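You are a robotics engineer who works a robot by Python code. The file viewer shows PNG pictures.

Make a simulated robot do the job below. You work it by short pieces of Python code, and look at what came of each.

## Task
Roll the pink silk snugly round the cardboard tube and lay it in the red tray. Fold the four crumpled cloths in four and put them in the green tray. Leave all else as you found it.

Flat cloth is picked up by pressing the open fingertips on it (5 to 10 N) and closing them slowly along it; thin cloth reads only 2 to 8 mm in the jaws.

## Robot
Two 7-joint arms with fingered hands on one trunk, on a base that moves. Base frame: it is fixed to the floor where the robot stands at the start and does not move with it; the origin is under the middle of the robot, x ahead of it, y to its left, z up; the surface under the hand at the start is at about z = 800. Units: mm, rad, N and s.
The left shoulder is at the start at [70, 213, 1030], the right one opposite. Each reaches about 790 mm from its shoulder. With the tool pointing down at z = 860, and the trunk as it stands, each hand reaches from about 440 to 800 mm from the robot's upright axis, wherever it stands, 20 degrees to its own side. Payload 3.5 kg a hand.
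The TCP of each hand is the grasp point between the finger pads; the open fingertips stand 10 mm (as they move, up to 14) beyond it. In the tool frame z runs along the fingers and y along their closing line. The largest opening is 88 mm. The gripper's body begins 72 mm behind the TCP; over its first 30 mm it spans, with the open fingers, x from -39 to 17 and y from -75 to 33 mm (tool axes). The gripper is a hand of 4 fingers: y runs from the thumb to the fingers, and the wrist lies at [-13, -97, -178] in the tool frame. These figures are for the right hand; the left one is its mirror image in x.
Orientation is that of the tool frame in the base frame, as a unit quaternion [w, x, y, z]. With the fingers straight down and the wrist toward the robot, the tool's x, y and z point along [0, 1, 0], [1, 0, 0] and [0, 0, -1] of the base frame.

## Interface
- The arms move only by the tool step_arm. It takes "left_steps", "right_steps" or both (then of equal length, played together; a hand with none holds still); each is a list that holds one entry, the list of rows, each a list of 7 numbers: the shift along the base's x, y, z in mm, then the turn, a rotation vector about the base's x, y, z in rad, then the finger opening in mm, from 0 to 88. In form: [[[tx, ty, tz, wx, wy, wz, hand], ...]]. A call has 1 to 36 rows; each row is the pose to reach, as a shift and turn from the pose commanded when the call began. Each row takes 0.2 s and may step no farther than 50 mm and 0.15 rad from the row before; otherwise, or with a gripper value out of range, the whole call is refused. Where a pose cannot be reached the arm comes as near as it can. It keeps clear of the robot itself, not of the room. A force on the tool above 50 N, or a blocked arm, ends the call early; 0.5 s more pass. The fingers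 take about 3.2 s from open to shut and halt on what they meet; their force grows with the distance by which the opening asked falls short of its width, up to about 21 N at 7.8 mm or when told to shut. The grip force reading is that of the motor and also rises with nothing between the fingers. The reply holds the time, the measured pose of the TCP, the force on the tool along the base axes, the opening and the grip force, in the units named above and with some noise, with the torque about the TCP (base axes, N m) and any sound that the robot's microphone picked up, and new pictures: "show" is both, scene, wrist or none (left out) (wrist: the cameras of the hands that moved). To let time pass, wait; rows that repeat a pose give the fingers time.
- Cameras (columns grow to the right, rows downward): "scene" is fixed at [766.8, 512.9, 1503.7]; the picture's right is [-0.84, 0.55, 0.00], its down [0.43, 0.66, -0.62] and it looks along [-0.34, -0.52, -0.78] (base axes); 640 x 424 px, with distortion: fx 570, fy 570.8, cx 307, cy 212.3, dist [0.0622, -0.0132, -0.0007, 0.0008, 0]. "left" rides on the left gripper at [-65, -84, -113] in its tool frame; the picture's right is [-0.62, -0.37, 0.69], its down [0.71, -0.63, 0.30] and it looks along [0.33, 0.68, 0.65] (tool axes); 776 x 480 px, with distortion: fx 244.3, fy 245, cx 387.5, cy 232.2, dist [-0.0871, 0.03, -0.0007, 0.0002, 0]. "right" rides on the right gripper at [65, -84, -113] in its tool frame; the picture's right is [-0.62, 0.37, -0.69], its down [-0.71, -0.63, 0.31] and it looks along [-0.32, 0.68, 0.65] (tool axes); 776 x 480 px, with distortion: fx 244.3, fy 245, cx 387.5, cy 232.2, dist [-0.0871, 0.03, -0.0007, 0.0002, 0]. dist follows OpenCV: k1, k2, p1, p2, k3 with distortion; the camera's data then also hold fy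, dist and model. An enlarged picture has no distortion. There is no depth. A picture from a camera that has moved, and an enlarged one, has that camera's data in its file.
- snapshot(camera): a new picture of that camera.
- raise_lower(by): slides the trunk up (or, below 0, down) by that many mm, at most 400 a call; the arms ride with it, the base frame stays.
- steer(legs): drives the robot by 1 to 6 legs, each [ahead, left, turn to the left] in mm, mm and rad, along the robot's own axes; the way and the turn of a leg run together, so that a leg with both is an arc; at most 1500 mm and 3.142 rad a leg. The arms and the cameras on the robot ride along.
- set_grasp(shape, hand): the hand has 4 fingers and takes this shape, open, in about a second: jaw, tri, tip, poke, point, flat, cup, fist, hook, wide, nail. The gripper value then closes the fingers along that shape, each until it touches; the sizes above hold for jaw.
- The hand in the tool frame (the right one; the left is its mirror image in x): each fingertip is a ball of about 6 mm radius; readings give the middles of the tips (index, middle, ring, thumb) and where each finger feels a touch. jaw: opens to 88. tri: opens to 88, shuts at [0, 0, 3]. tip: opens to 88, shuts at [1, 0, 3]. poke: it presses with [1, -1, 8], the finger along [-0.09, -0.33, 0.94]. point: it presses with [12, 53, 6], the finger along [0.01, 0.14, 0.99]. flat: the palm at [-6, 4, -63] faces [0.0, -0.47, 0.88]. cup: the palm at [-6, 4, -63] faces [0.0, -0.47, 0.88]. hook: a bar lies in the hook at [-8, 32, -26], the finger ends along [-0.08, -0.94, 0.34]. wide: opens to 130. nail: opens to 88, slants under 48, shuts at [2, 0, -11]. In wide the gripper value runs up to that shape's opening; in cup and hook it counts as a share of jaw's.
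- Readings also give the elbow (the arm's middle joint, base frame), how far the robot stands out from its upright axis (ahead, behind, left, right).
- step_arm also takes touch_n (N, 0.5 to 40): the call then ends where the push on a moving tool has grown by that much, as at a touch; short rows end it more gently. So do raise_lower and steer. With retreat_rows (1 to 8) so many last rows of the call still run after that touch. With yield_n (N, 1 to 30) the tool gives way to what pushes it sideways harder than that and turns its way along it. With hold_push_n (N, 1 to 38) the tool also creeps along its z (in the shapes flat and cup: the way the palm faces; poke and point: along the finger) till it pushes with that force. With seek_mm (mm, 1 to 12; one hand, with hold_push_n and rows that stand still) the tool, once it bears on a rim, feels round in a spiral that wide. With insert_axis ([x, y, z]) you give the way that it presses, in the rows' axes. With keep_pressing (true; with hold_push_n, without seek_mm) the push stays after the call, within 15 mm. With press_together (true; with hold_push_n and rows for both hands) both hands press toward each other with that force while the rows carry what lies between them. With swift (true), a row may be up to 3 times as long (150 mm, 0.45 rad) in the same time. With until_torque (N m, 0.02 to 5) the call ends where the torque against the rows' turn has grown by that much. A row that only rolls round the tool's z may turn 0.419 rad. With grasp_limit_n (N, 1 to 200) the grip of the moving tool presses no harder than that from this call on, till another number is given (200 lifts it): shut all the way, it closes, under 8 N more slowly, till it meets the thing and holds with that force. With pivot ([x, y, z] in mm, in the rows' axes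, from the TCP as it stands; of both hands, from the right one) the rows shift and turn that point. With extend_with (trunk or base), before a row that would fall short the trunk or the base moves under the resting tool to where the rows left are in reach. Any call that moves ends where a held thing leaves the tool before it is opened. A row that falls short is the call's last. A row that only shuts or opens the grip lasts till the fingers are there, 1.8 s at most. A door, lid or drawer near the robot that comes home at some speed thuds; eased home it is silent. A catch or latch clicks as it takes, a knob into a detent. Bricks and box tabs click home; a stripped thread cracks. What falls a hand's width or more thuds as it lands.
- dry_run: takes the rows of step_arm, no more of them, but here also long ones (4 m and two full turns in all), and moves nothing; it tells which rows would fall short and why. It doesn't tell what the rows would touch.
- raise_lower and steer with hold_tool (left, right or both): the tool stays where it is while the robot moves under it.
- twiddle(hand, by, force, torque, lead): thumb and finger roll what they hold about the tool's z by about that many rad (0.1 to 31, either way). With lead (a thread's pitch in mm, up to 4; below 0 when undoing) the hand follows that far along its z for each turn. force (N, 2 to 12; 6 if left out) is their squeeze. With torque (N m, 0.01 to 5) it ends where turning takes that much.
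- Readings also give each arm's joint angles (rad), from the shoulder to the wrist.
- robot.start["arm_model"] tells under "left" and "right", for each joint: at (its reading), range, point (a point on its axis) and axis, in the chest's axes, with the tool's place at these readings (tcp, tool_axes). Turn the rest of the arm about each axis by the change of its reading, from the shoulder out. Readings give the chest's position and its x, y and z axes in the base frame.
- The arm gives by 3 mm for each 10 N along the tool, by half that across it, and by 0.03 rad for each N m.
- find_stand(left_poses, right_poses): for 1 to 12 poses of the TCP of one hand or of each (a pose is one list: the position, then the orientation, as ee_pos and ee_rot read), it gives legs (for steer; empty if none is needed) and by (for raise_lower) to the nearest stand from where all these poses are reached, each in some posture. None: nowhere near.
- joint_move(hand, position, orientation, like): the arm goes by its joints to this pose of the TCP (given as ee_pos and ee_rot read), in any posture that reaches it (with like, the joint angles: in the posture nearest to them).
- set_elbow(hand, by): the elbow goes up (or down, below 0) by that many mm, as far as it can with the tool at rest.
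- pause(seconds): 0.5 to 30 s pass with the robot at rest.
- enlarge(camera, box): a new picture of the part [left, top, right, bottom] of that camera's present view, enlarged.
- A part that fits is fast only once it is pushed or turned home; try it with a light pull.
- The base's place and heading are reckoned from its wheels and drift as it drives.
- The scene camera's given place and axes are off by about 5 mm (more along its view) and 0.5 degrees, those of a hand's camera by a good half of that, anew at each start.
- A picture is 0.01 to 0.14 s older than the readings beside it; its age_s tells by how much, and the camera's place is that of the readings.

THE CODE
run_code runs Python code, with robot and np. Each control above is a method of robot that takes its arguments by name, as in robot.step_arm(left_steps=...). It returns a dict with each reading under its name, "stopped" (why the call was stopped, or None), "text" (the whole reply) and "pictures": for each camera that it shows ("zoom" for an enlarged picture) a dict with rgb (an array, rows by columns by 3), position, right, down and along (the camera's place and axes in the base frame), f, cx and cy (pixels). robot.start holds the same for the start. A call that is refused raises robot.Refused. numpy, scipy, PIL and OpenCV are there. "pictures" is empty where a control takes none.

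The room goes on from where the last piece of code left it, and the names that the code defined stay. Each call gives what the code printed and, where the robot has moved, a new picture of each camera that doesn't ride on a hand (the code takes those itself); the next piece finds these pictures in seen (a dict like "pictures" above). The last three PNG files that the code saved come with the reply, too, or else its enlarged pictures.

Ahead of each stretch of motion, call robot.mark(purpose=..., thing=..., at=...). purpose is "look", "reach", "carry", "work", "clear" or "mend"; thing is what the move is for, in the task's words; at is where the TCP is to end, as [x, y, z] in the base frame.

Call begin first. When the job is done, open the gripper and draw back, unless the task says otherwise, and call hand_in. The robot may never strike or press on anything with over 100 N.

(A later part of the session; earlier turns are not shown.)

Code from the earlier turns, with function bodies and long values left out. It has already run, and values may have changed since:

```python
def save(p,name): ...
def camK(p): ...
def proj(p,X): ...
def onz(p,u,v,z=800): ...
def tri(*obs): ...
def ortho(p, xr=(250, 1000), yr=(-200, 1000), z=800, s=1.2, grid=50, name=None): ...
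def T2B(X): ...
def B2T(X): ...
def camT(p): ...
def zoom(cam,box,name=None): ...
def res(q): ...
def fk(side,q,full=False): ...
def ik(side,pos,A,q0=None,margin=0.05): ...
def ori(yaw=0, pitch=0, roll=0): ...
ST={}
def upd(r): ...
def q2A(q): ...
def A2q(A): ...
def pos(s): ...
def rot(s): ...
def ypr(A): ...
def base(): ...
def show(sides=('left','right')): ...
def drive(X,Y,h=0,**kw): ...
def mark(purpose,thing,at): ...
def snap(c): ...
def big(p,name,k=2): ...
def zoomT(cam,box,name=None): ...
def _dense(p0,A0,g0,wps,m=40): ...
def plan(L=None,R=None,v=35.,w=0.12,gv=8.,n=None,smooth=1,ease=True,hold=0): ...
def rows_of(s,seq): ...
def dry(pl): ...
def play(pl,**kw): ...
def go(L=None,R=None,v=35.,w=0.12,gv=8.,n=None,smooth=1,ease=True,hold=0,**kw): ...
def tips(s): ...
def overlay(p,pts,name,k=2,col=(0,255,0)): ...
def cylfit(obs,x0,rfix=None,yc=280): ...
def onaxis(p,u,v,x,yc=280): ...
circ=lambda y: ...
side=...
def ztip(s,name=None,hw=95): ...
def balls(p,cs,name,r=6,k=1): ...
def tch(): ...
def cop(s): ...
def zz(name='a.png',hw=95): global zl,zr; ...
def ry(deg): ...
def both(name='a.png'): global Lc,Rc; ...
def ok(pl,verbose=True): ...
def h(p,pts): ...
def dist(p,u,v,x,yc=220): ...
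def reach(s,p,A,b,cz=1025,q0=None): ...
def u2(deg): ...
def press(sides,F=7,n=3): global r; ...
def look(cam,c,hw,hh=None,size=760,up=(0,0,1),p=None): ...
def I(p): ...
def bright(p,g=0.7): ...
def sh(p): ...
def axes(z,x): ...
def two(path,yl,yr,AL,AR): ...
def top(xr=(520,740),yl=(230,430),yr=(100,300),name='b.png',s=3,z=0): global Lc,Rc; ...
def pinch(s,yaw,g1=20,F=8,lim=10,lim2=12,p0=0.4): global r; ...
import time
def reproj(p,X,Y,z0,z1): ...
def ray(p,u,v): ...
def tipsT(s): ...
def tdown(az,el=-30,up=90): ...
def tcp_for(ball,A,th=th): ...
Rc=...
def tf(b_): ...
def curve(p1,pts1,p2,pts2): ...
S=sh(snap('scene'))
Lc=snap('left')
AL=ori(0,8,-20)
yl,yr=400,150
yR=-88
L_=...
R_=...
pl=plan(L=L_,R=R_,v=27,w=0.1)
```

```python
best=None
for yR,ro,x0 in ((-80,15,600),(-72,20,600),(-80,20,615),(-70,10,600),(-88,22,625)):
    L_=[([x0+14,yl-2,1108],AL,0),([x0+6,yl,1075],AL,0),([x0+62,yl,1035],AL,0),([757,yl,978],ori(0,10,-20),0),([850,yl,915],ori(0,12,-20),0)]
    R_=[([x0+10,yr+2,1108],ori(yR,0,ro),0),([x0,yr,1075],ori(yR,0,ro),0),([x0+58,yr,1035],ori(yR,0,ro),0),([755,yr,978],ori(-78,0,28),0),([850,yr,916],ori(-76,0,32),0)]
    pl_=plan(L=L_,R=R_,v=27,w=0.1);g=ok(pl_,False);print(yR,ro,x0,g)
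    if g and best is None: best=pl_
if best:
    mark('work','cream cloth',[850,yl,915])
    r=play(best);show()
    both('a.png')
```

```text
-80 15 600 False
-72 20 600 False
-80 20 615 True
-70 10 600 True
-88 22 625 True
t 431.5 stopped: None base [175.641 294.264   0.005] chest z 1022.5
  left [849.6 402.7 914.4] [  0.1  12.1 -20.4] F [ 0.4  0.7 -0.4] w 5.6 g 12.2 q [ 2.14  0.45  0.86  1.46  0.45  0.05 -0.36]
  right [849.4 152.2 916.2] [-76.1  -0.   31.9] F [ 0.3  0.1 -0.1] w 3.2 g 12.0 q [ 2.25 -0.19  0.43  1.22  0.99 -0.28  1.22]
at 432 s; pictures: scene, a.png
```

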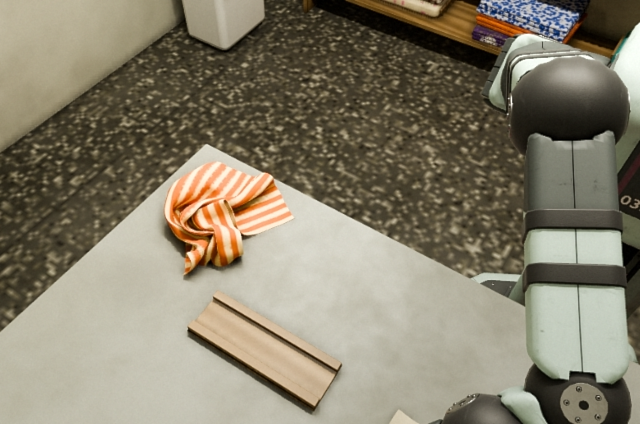

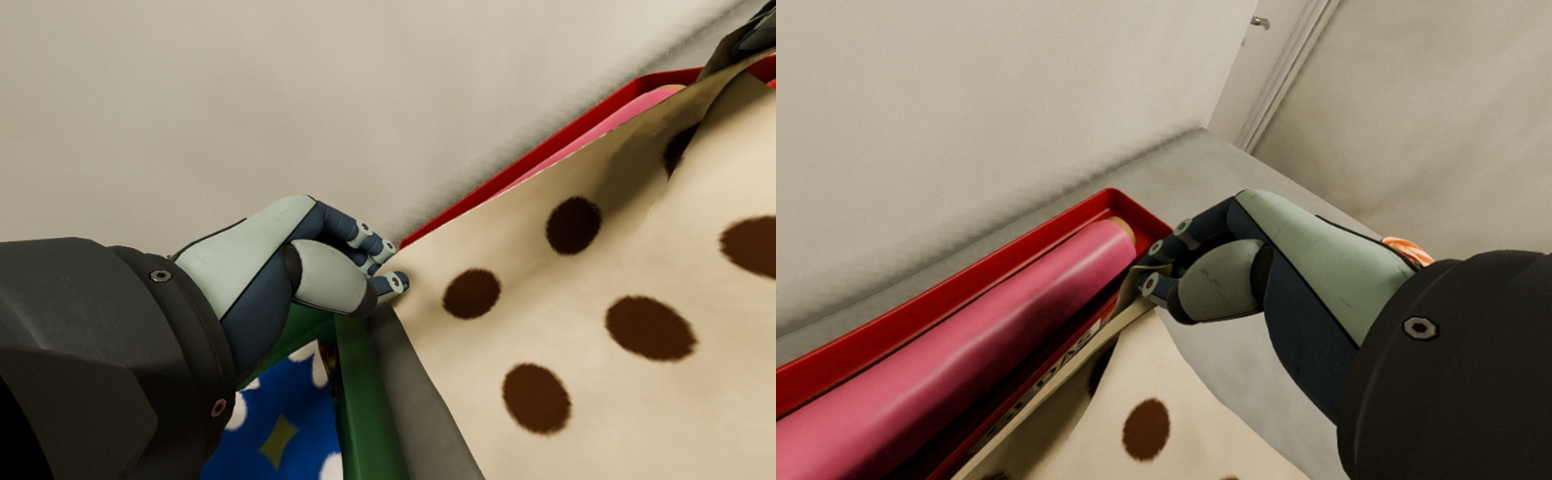

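```python
S=sh(snap('scene'));print(onz(S,399,409,807))
L_=[([810,yl,918],ori(-5,10,-18),0),([742,yl,892],ori(-15,8,-12),0)]
R_=[([810,yr,920],ori(-82,0,28),0),([742,yr,895],ori(-95,0,18),0)]
pl=plan(L=L_,R=R_,v=22,w=0.08)
if ok(pl):
    mark('work','cream cloth',[742,yl,892])
    r=play(pl);show()
    both('a.png');S=sh(snap('scene'))
    side(ortho(Lc,xr=(580,860),yr=(200,470),z=803,s=2.2,grid=20),ortho(Rc,xr=(580,860),yr=(80,330),z=807,s=2.2,grid=20),ortho(S,xr=(580,860),yr=(20,230),z=807,s=2.2,grid=20),name='b.png')
```

```text
[645.31099124 125.1441265  807.        ]
t 434.1 stopped: None base [175.641 294.264   0.005] chest z 1022.5
  left [742.  399.5 892.6] [-14.7   7.8 -12. ] F [ 0.4  0.8 -0.5] w 5.6 g 11.8 q [ 2.31  0.57  0.79  1.87  0.48  0.08 -0.47]
  right [741.6 149.2 895.4] [-94.8   0.3  18. ] F [ 0.4 -0.2  0.1] w 3.2 g 12.5 q [ 2.3  -0.27  0.51  1.33  1.28 -0.62  1.33]
at 434 s; pictures: scene, a.png, b.png
```

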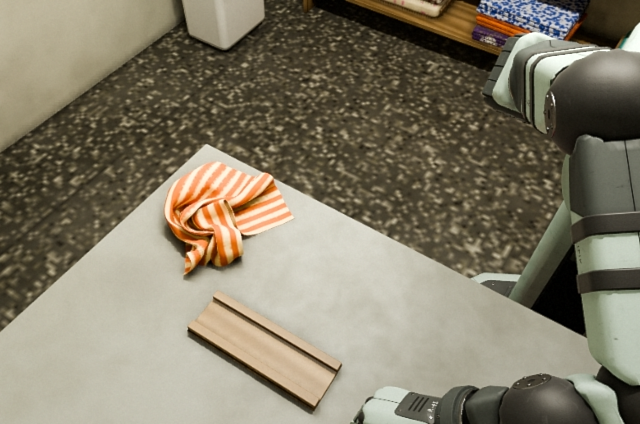

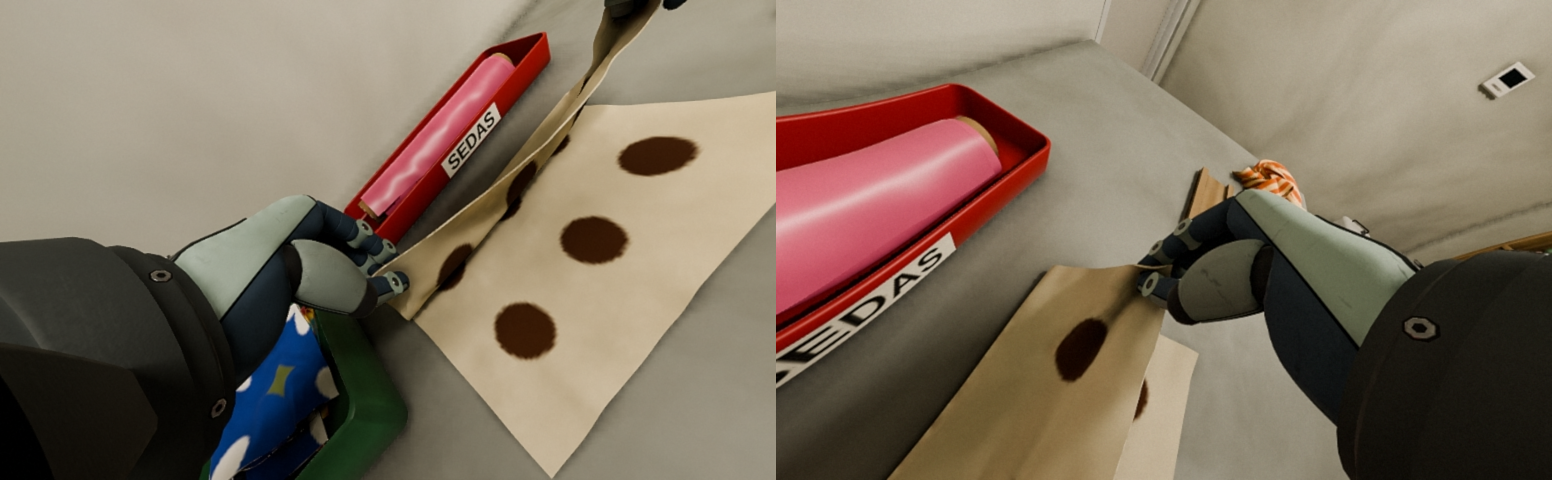

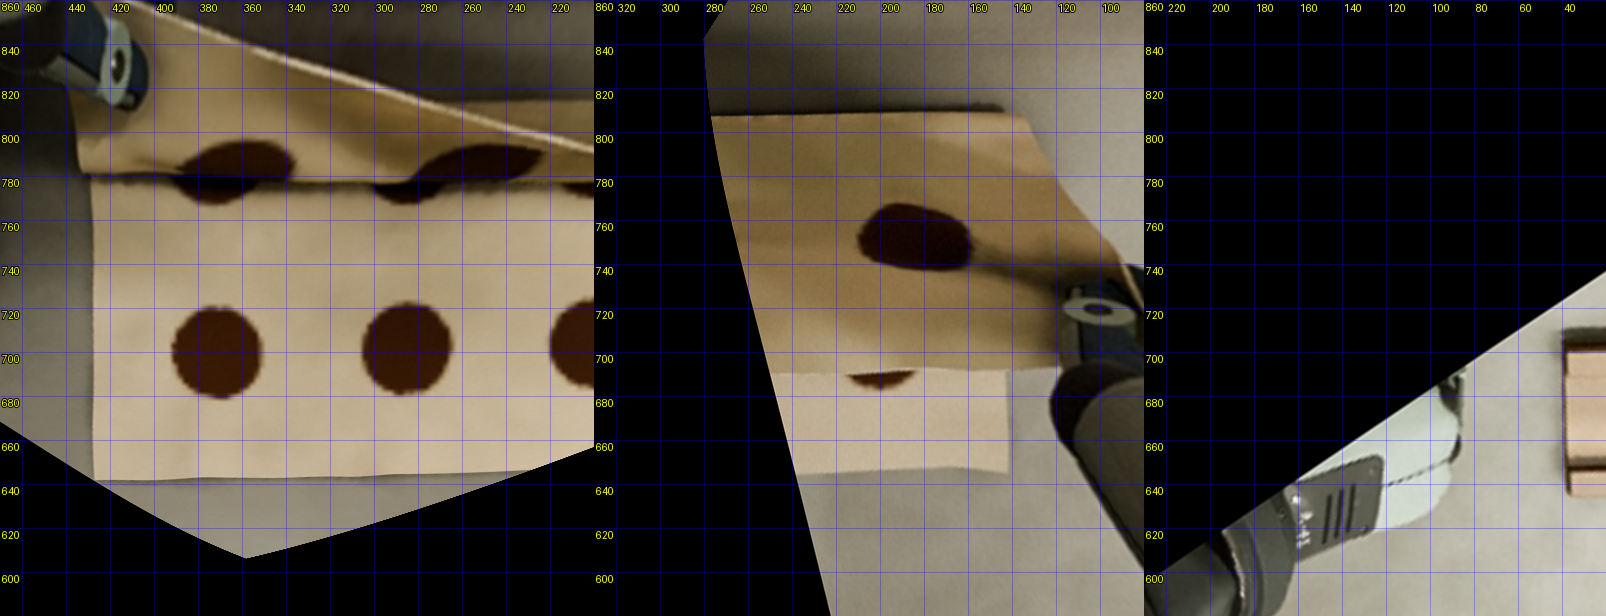

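```python
L_=[([700,405,855],ori(-12,12,-8),0),([664,409,822],ori(-10,15,-5),0)]
R_=[([702,156,858],ori(-103,-8,16),0),([667,159,824],ori(-110,-15,15),0)]
pl=plan(L=L_,R=R_,v=17,w=0.08)
if ok(pl):
    mark('work','cream cloth',[664,409,822])
    r=play(pl);show()
    a=look('left',[700,350,815],110,90,size=760);b=look('right',[700,180,815],110,90,size=760);side(I(a),I(b),name='a.png');top(xr=(600,840),yl=(230,470),yr=(90,330),name='b.png',s=2.5,z=2)
```

```text
t 436.5 stopped: None base [175.733 294.225   0.005] chest z 1022.1
  left [663.  408.7 822.3] [-10.6  14.9  -4.7] F [ 0.7  0.9 -0.2] w 5.6 g 11.2 q [ 2.26  0.56  0.72  2.3   0.57  0.7  -0.29]
  right [666.8 158.9 824.5] [-110.1  -15.3   15.1] F [ 0.5 -0.1 -0.1] w 3.4 g 12.0 q [ 2.28  0.    0.73  1.74  1.17 -0.51  1.91]
at 437 s; pictures: scene, a.png, b.png
```

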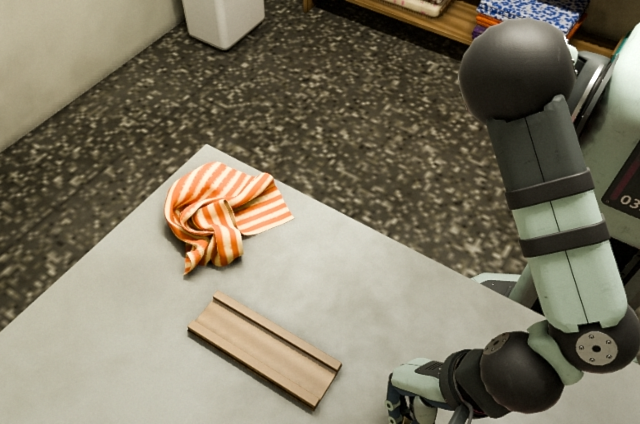

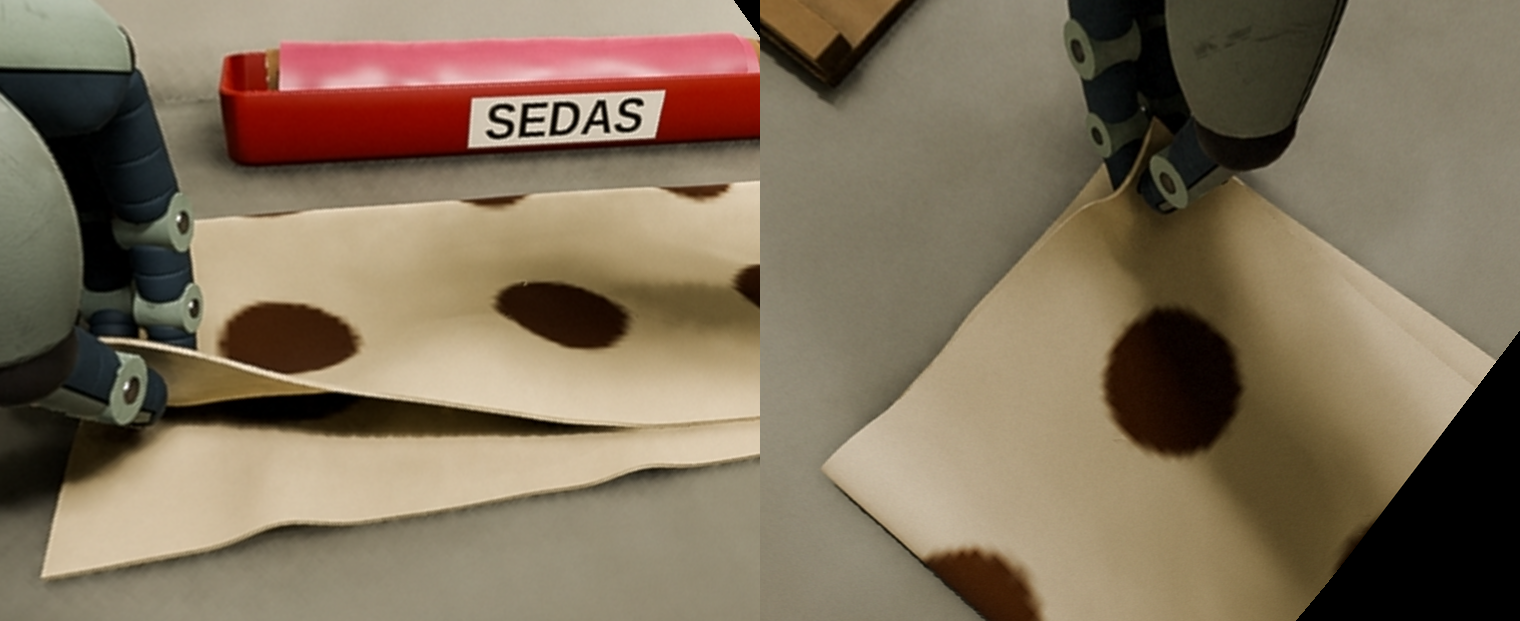

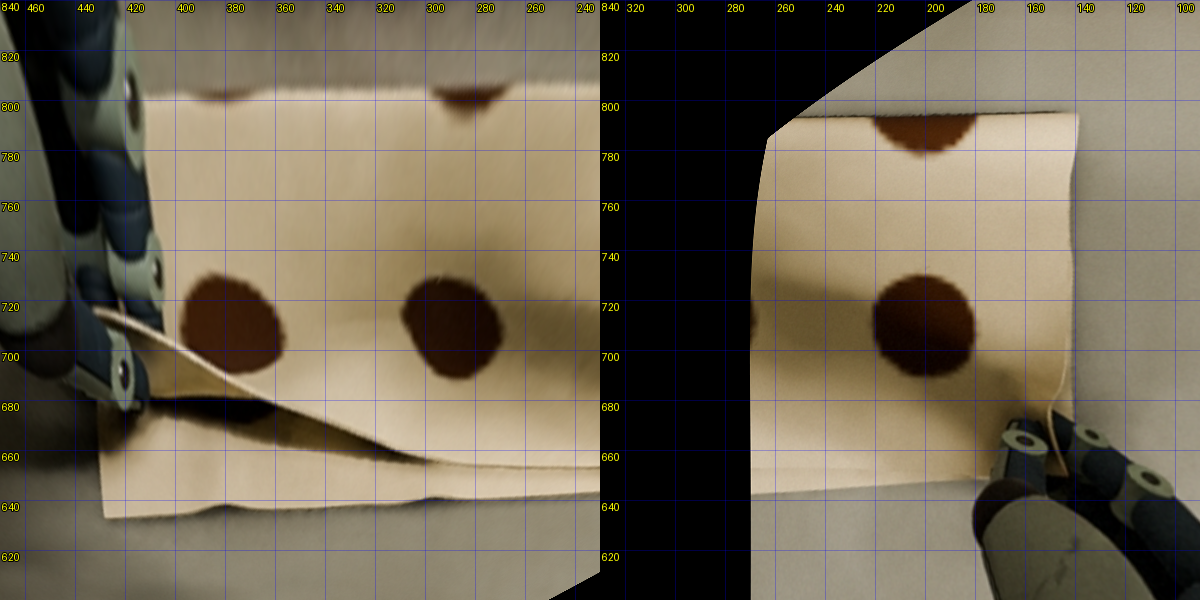

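```python
r=go(L=[([653,408,822],None,0)],R=[([662,158,824],None,0)],n=2,ease=False)
mark('clear','cream cloth',[640,400,900])
r=go(L=[([654,408,824],None,16)],R=[([662,156,826],None,16)],gv=4,ease=False)
pl=plan(L=[([644,410,842],ori(-12,12,-3),20),([640,405,870],ori(-18,6,0),28),([650,390,905],ori(-28,3,0),38)],R=[([658,148,846],ori(-106,-12,12),20),([655,135,880],ori(-85,-6,8),28),([660,110,935],ori(-50,0,0),34)],v=16,w=0.11)
if ok(pl):
    r=play(pl);show()
    a=look('left',[715,320,810],140,110,size=760);b=look('right',[715,200,810],130,100,size=760);side(I(a),I(b),name='a.png');top(xr=(600,840),yl=(110,470),yr=(90,330),name='b.png',s=2.5,z=3)
```

```text
t 442.2 stopped: None base [175.641 294.264   0.005] chest z 1022.5
  left [650.2 389.8 905.2] [-28.1   3.1   0.4] F [ 0.2  0.8 -0.1] w 37.1 g 0.0 q [ 2.5   0.56  0.84  2.16  0.65  0.06 -0.51]
  right [660.3 109.4 935.5] [-50.1   0.1  -0.1] F [ 0.2 -0.1  0.1] w 33.3 g 0.1 q [ 2.7   0.06  0.58  1.97  1.02 -0.38  0.75]
at 442 s; pictures: scene, a.png, b.png
```

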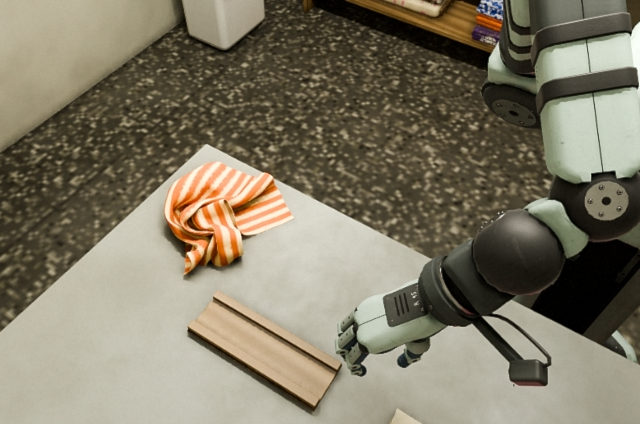

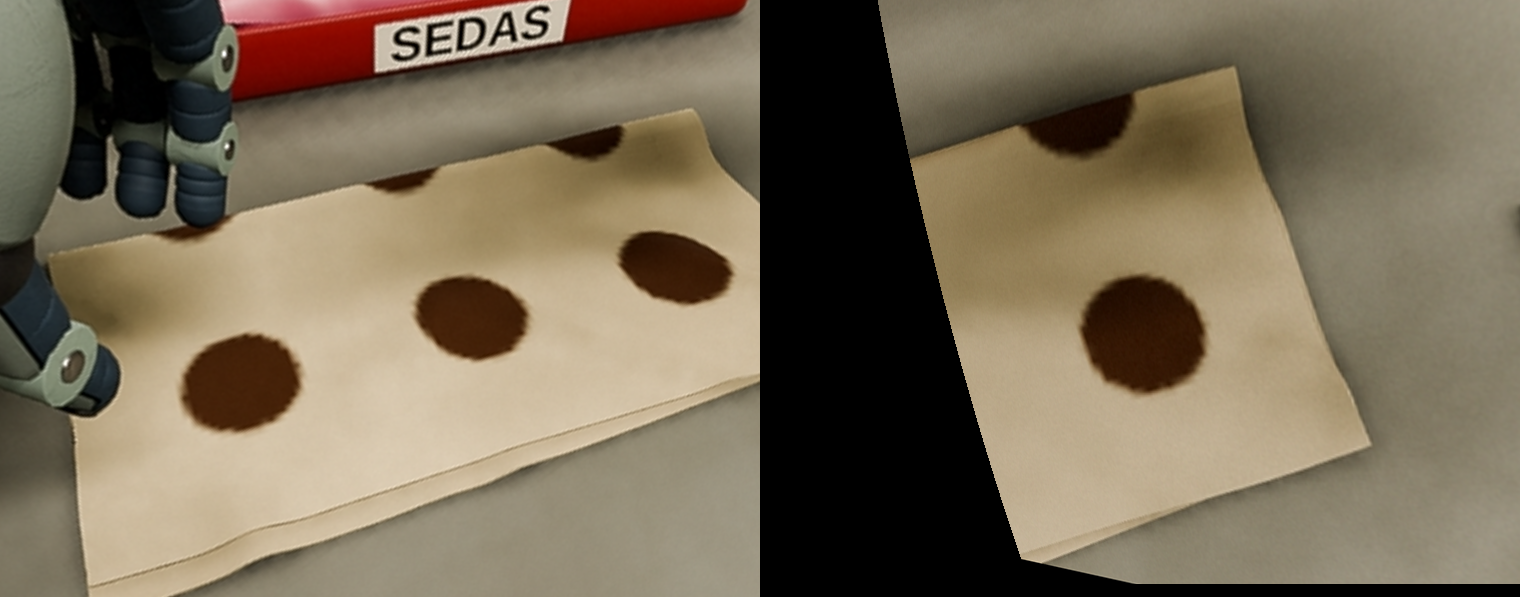

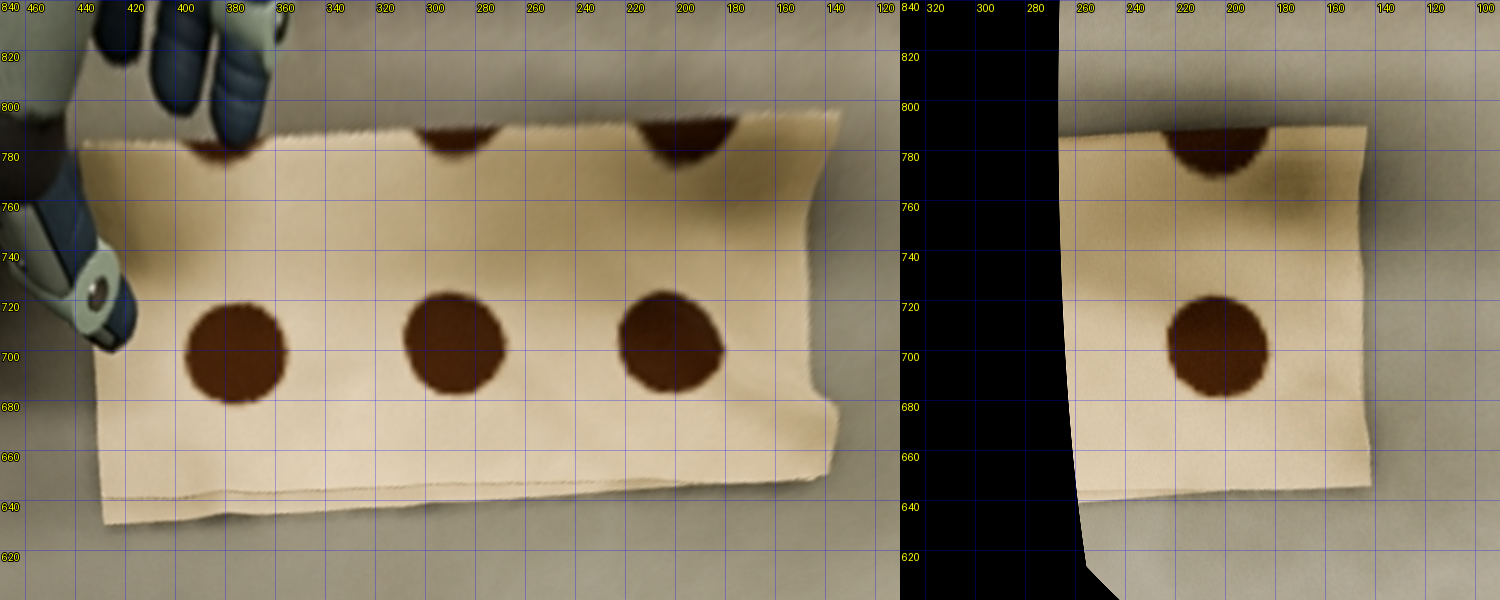

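```python
mark('reach','cream cloth',[712,283,835])
pl=plan(L=[([690,325,880],ori(-62,2),46),([712,283,836],ori(-88,0.5),50)],v=28,w=0.13)
if ok(pl):
    r=play(pl);show(['left']);Lc=snap('left')
    ortho(Lc,xr=(620,810),yr=(120,400),z=805,s=3,grid=20,name='b.png')
```

```text
t 445.2 stopped: None base [175.641 294.264   0.005] chest z 1022.3
  left [712.3 283.5 835.7] [-87.6   0.6  -0.3] F [ 0.4  0.8 -0.3] w 48.2 g 0.1 q [ 2.06  0.2   0.79  1.38  0.17 -0.68 -1.44]
at 445 s; pictures: scene, b.png
```

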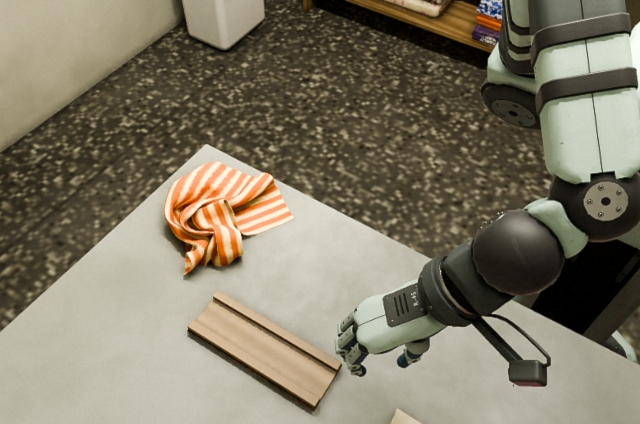

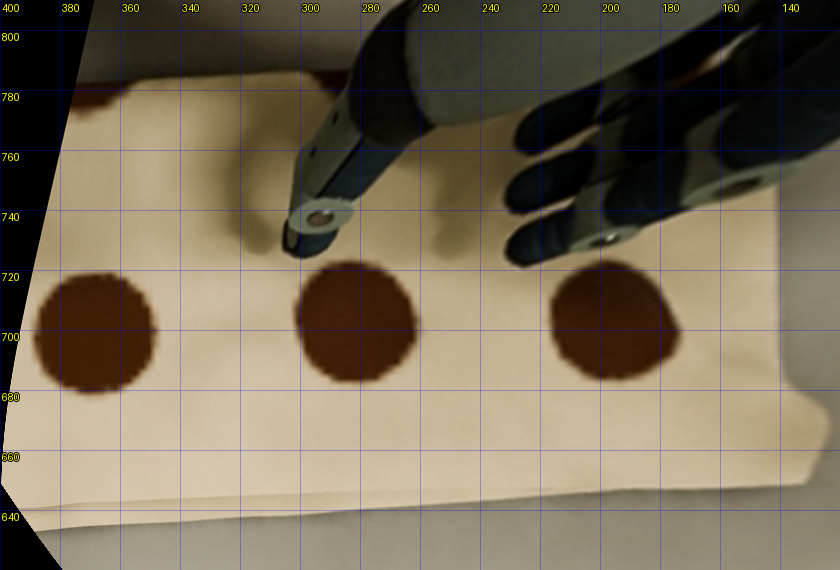

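```python
mark('reach','cream cloth',[709,279,812])
r=go(L=[([709,279,822],ori(-88,0.5),50),([709,279,811],ori(-88,0.5),50)],v=9,ease=False,touch_n=3)
press(['left'],8)
cp=cop('left');p0=0.5+(0 if cp is None else np.clip(cp[1]*0.022,-.5,.5));print(p0)
pinch('left',-88,p0=p0)
if ST['left_gripper_width']>4:
    mark('work','cream cloth',[709,279,860])
    r=go(L=[([709,279,828],None,0),([709,279,860],None,0)],v=14);show(['left'])
side(I(look('left',[710,280,825],130,100,size=760)),I(look('right',[710,240,825],130,100,size=760)),name='a.png')
```

```text
left [709.2 278.7 810.8] [-88.2   0.4   0.3] F [-0.   1.2  8.4] cop [-5.3  4.2]
0.5924
t 451.3 stopped: None base [175.641 294.264   0.005] chest z 1022.5
  left [708.8 278.4 809.3] [-87.9   2.4   0.1] F [0.2 1.1 5.4] w 12.1 g 11.7 q [ 2.    0.21  0.78  1.4   0.13 -0.61 -1.47]
[[-4.5, 9.8, 2.8], [8.7, 9.4, 2.2], [23.3, 7.9, -0.2], [-1.1, -4.1, -0.4]]
t 452.7 stopped: None base [175.733 294.225   0.005] chest z 1022.3
  left [709.4 280.3 857.2] [-87.8   2.2  -0.1] F [ 0.1  0.6 -0.3] w 4.5 g 11.9 q [ 2.1   0.22  0.8   1.4   0.15 -0.69 -1.41]
at 453 s; pictures: scene, a.png
```

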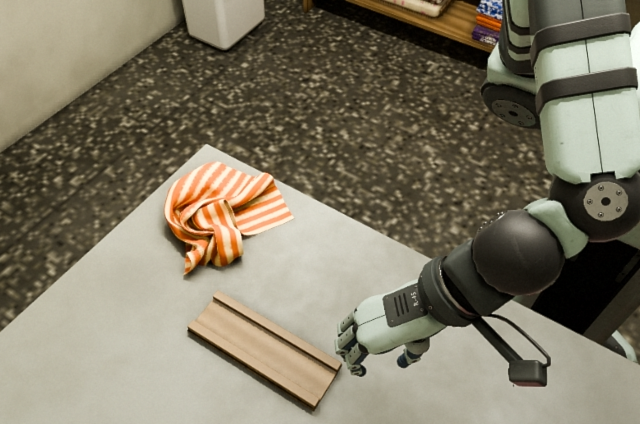

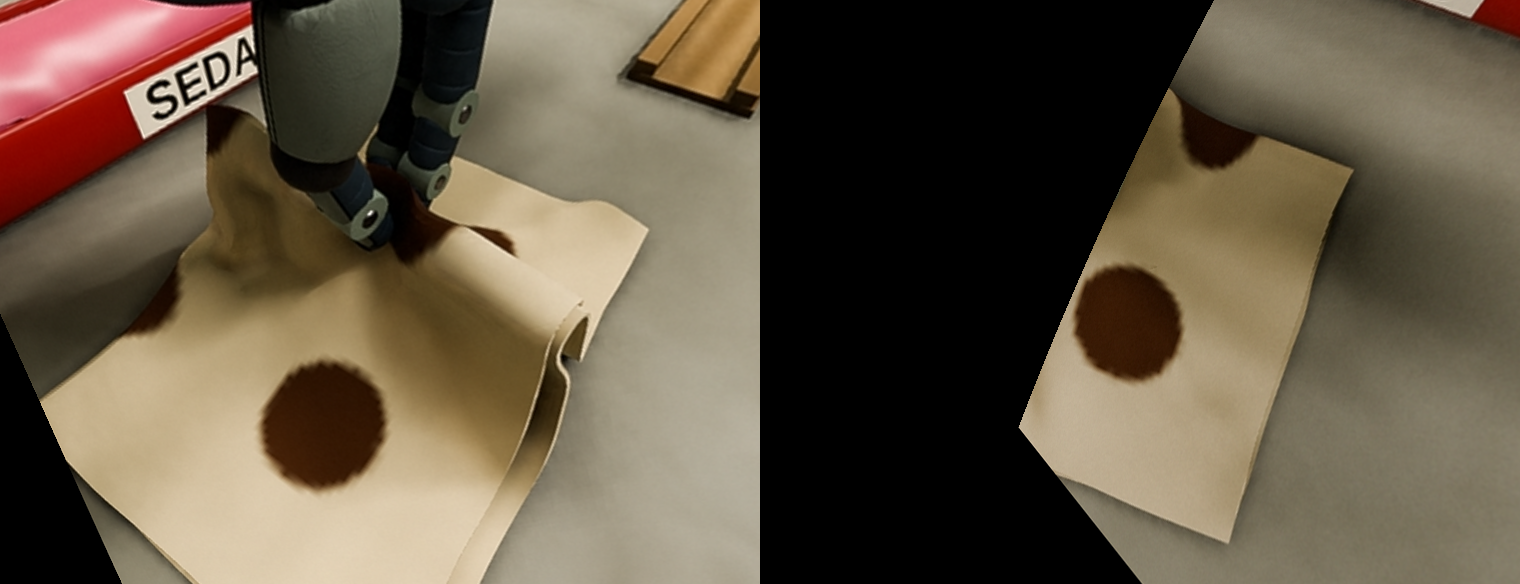

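```python
r=go(L=[([709,280,915],None,0)],v=18);show(['left'])
side(I(look('left',[700,280,860],120,100,size=760)),I(look('right',[710,250,850],130,100,size=760)),name='a.png')
```

```text
t 454.3 stopped: None base [175.641 294.264   0.005] chest z 1022.3
  left [709.1 280.2 914.6] [-87.8   2.2  -0.1] F [ 0.3  1.  -0.2] w 2.9 g 11.6 q [ 2.2   0.23  0.83  1.38  0.17 -0.79 -1.36]
at 455 s; pictures: scene, a.png
```

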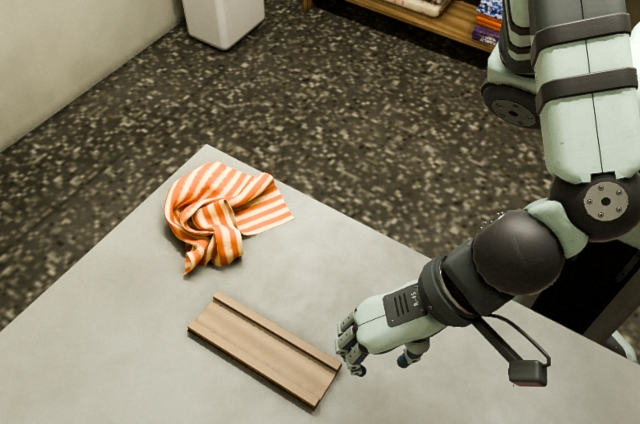

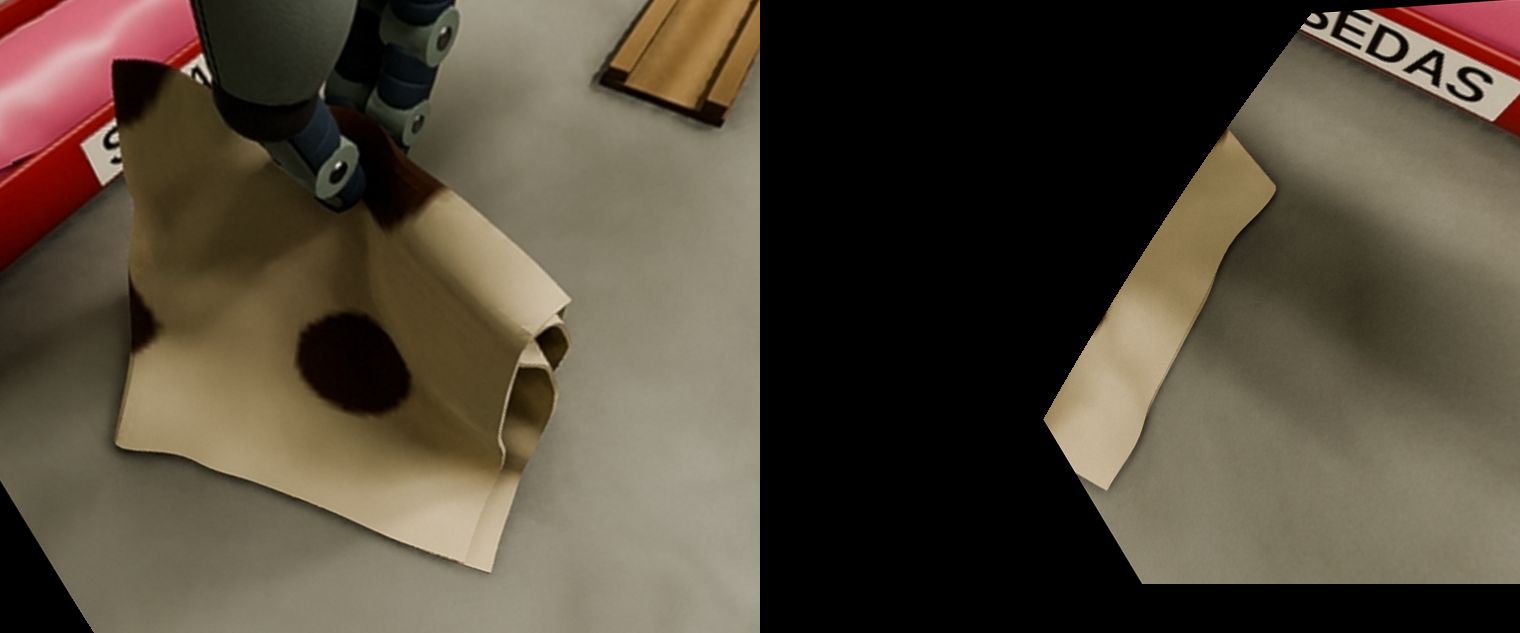

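```python
mark('carry','cream cloth',[690,470,1040])
pl=plan(L=[([708,282,965],ori(-86,2.5),0),([703,340,1020],ori(-55,6),0),([688,470,1042],ori(-15,10),0)],v=28,w=0.11)
if ok(pl):
    r=play(pl);show(['left'])
    side(I(look('left',[690,470,970],110,110,size=700)),I(snap('left')),name='a.png')
```

```text
t 458.7 stopped: None base [175.641 294.264   0.005] chest z 1023.0
  left [ 687.6  468.9 1042.1] [-14.9  10.    0. ] F [ 0.7  0.8 -0.6] w 2.9 g 11.9 q [ 2.8   0.66  0.78  1.96  0.79 -0.19 -0.52]
at 459 s; pictures: scene, a.png
```

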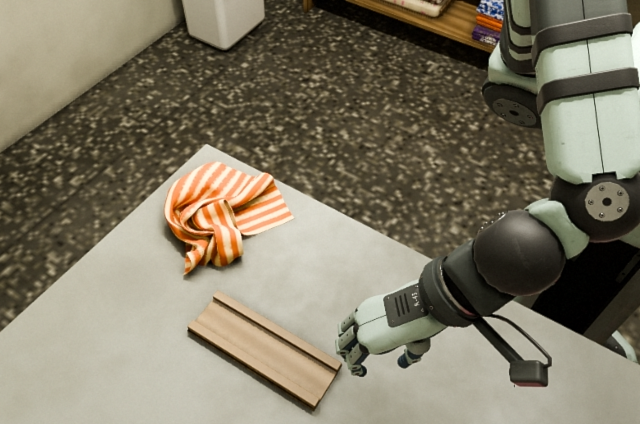

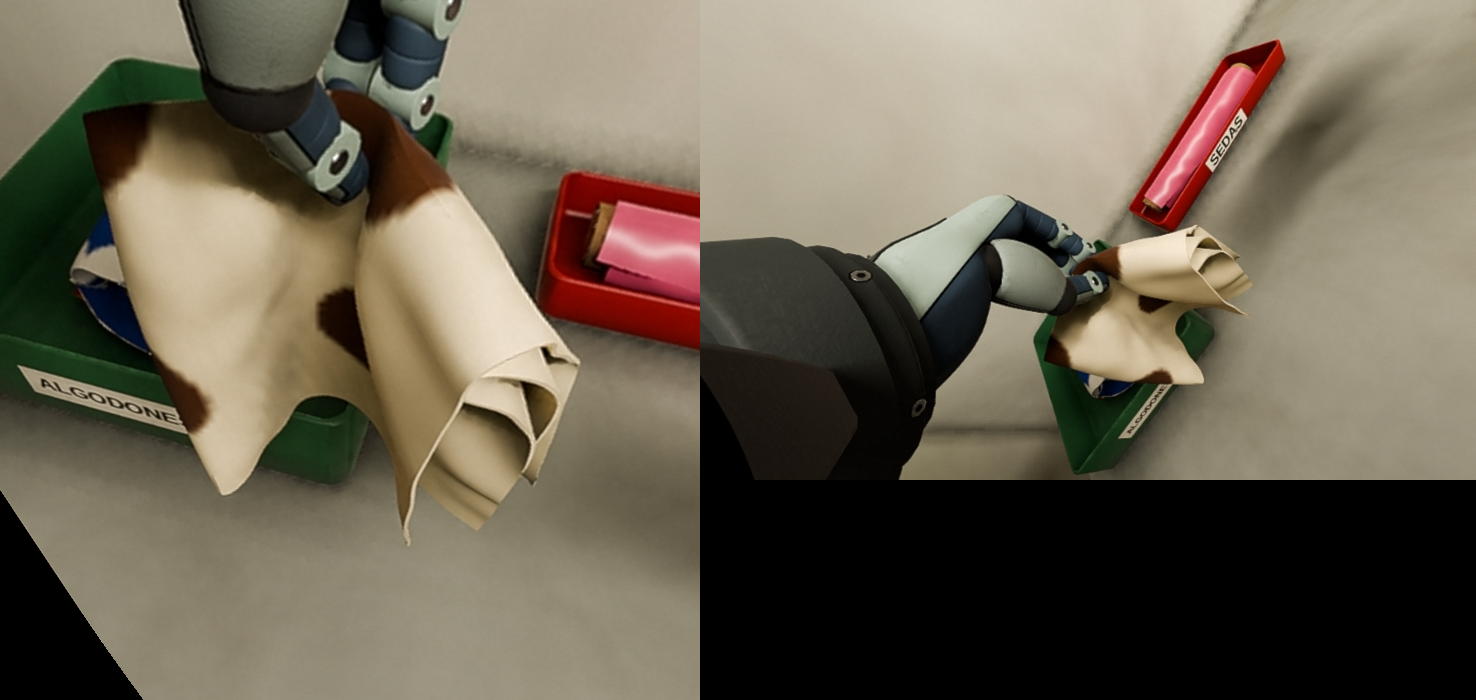

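```python
Lc=snap('left');ortho(Lc,xr=(680,1000),yr=(440,770),z=872,s=2,grid=20,name='b.png')
dx,dy=0,0
pl=plan(L=[([678,570,1030],ori(-3,10),0),([682,605,1005],ori(0,10),0),([708,608,982],ori(0,10),0),([778,608,955],ori(0,8),0),([850,608,920],ori(0,5),0),([885,608,890],ori(0,3),0),([905,608,850],ori(0,2),0)],v=30,w=0.11);print(ok(pl))
```

```text
True
at 459 s; pictures: scene, b.png
```

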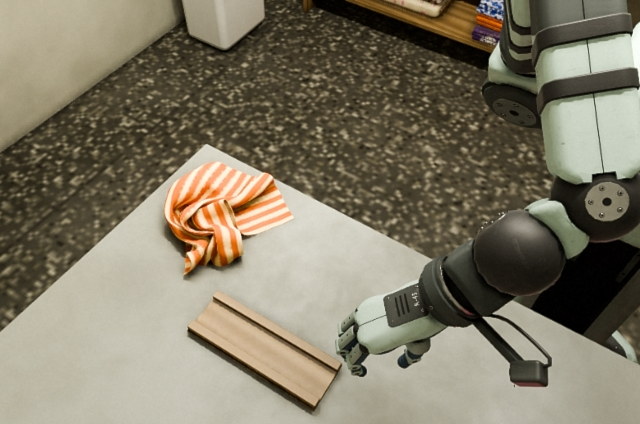

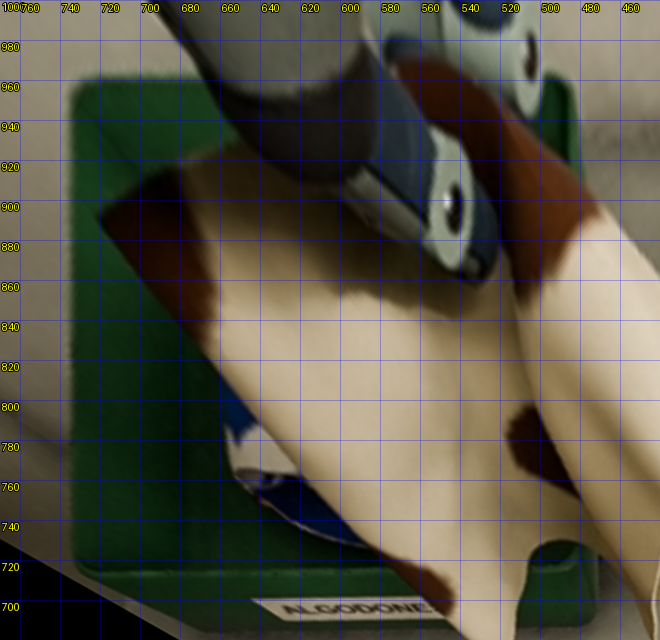

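```python
mark('carry','cream cloth',[901,609,850])
pl=plan(L=[([675,570,1030],ori(-3,10),0),([678,606,1005],ori(0,10),0),([704,609,982],ori(0,10),0),([774,609,955],ori(0,8),0),([848,609,920],ori(0,5),0),([884,609,890],ori(0,3),0),([901,609,853],ori(0,1),0)],v=28,w=0.11)
if ok(pl):
    r=play(pl);show(['left'])
    Lc=snap('left');side(I(Lc),ortho(Lc,xr=(700,990),yr=(460,750),z=830,s=2,grid=50),name='a.png')
```

```text
t 463.3 stopped: None base [175.641 294.264   0.005] chest z 1021.9
  left [901.1 609.3 853. ] [-0.2  1.2  0.4] F [ 0.2  0.8 -0.1] w 2.9 g 12.5 q [ 1.9   0.37  0.73  0.7   0.62 -0.41 -0.9 ]
at 463 s; pictures: scene, a.png
```

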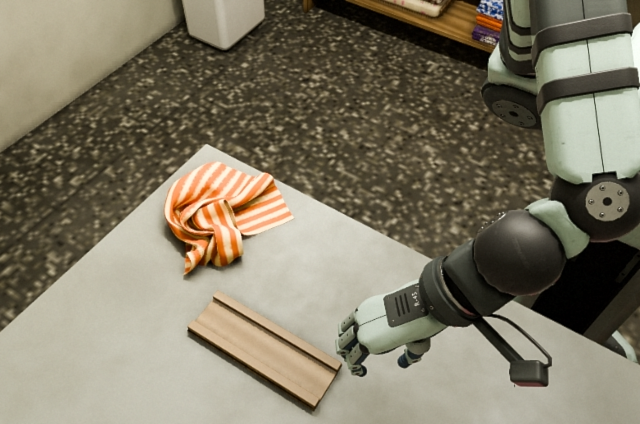

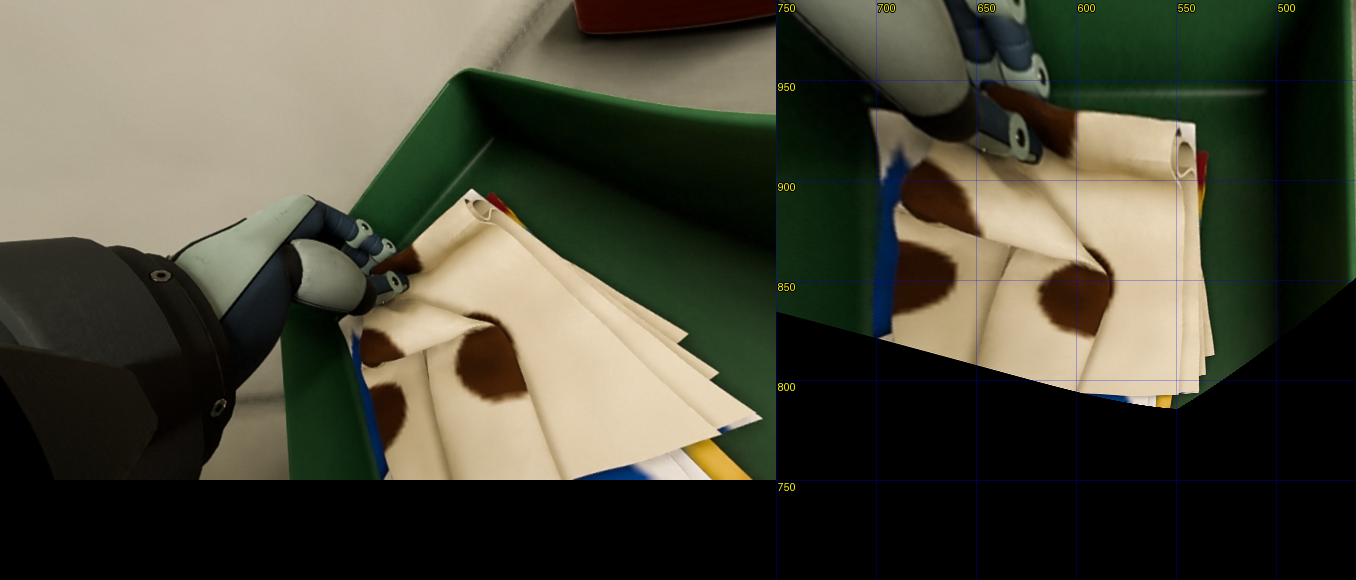

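```python
a=look('left',[865,620,835],95,80,size=900);side(I(a),name='a.png');print(a['position'])
```

```text
[815.34636014 543.41788065 964.4       ]
at 463 s; pictures: a.png
```

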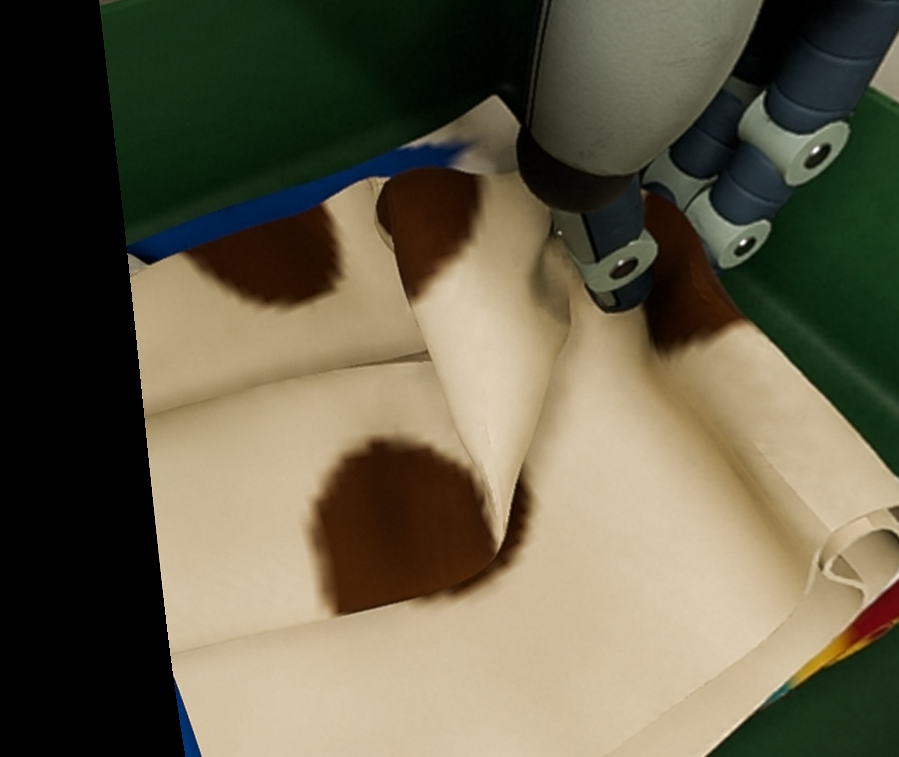

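```python
mark('clear','cream cloth',[800,600,955])
pl=plan(L=[([904,611,851],None,10),([910,614,852],ori(0,2),22),([917,617,872],ori(0,3),22),([912,615,900],ori(0,3),26),([870,608,940],ori(0,3),30),([800,600,955],ori(0,5),30)],v=22,gv=6)
if ok(pl):
    r=play(pl);show(['left'])
    Lc=snap('left');a=look('left',[850,612,830],115,100,size=800)
    side(I(a),ortho(Lc,xr=(700,990),yr=(460,750),z=835,s=2.4,grid=20),name='a.png')
```

```text
t 466.7 stopped: None base [175.641 294.264   0.005] chest z 1023.6
  left [800.3 599.9 954.7] [ 0.4  4.8 -0.4] F [ 0.4  0.9 -0.3] w 31.0 g 0.1 q [ 2.35  0.72  0.84  1.45  0.87 -0.11 -0.81]
at 467 s; pictures: scene, a.png
```

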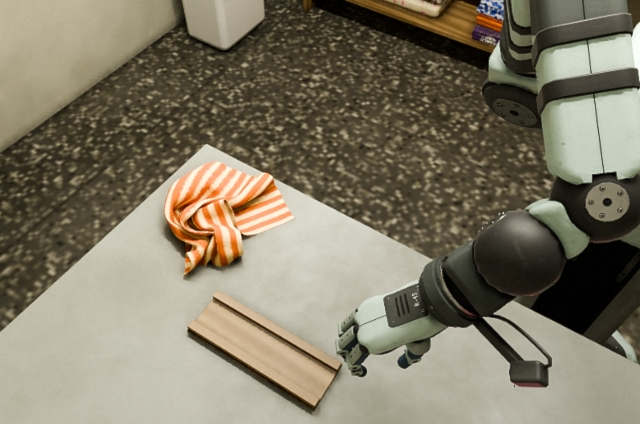

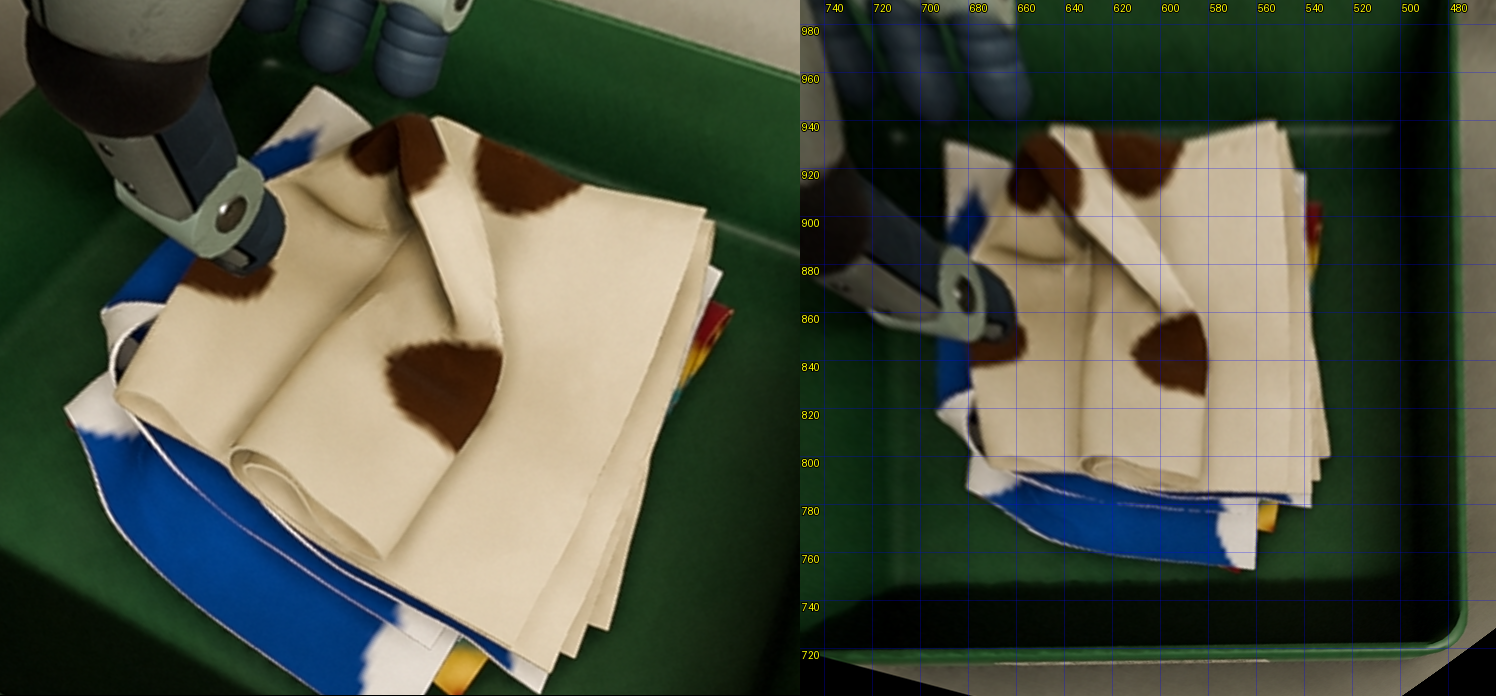

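```python
a0=a
mark('mend','cream cloth',[838,632,885])
A4=ori(-68,14,6)
pl=plan(L=[([820,620,925],ori(-35,10,3),28),([838,632,888],A4,26)],v=25,w=0.12)
if ok(pl):
    r=play(pl);show(['left']);print(B2T(ST['left_elbow']))
    a=look('left',[850,625,835],90,75,size=850);side(I(a0),I(a),name='a.png');print(a['position'])
```

```text
t 470.3 stopped: None base [175.641 294.264   0.005] chest z 1023.6
  left [837.4 632.  888.1] [-68.   13.9   6. ] F [ 0.4  1.  -0.1] w 27.4 g 0.0 q [ 1.79  0.6   0.81  0.48  0.07 -1.3  -1.7 ]
[ 498.43289897  661.86153025 1059.1       ]
[727.68532231 702.62605396 971.2       ]
at 470 s; pictures: scene, a.png
```

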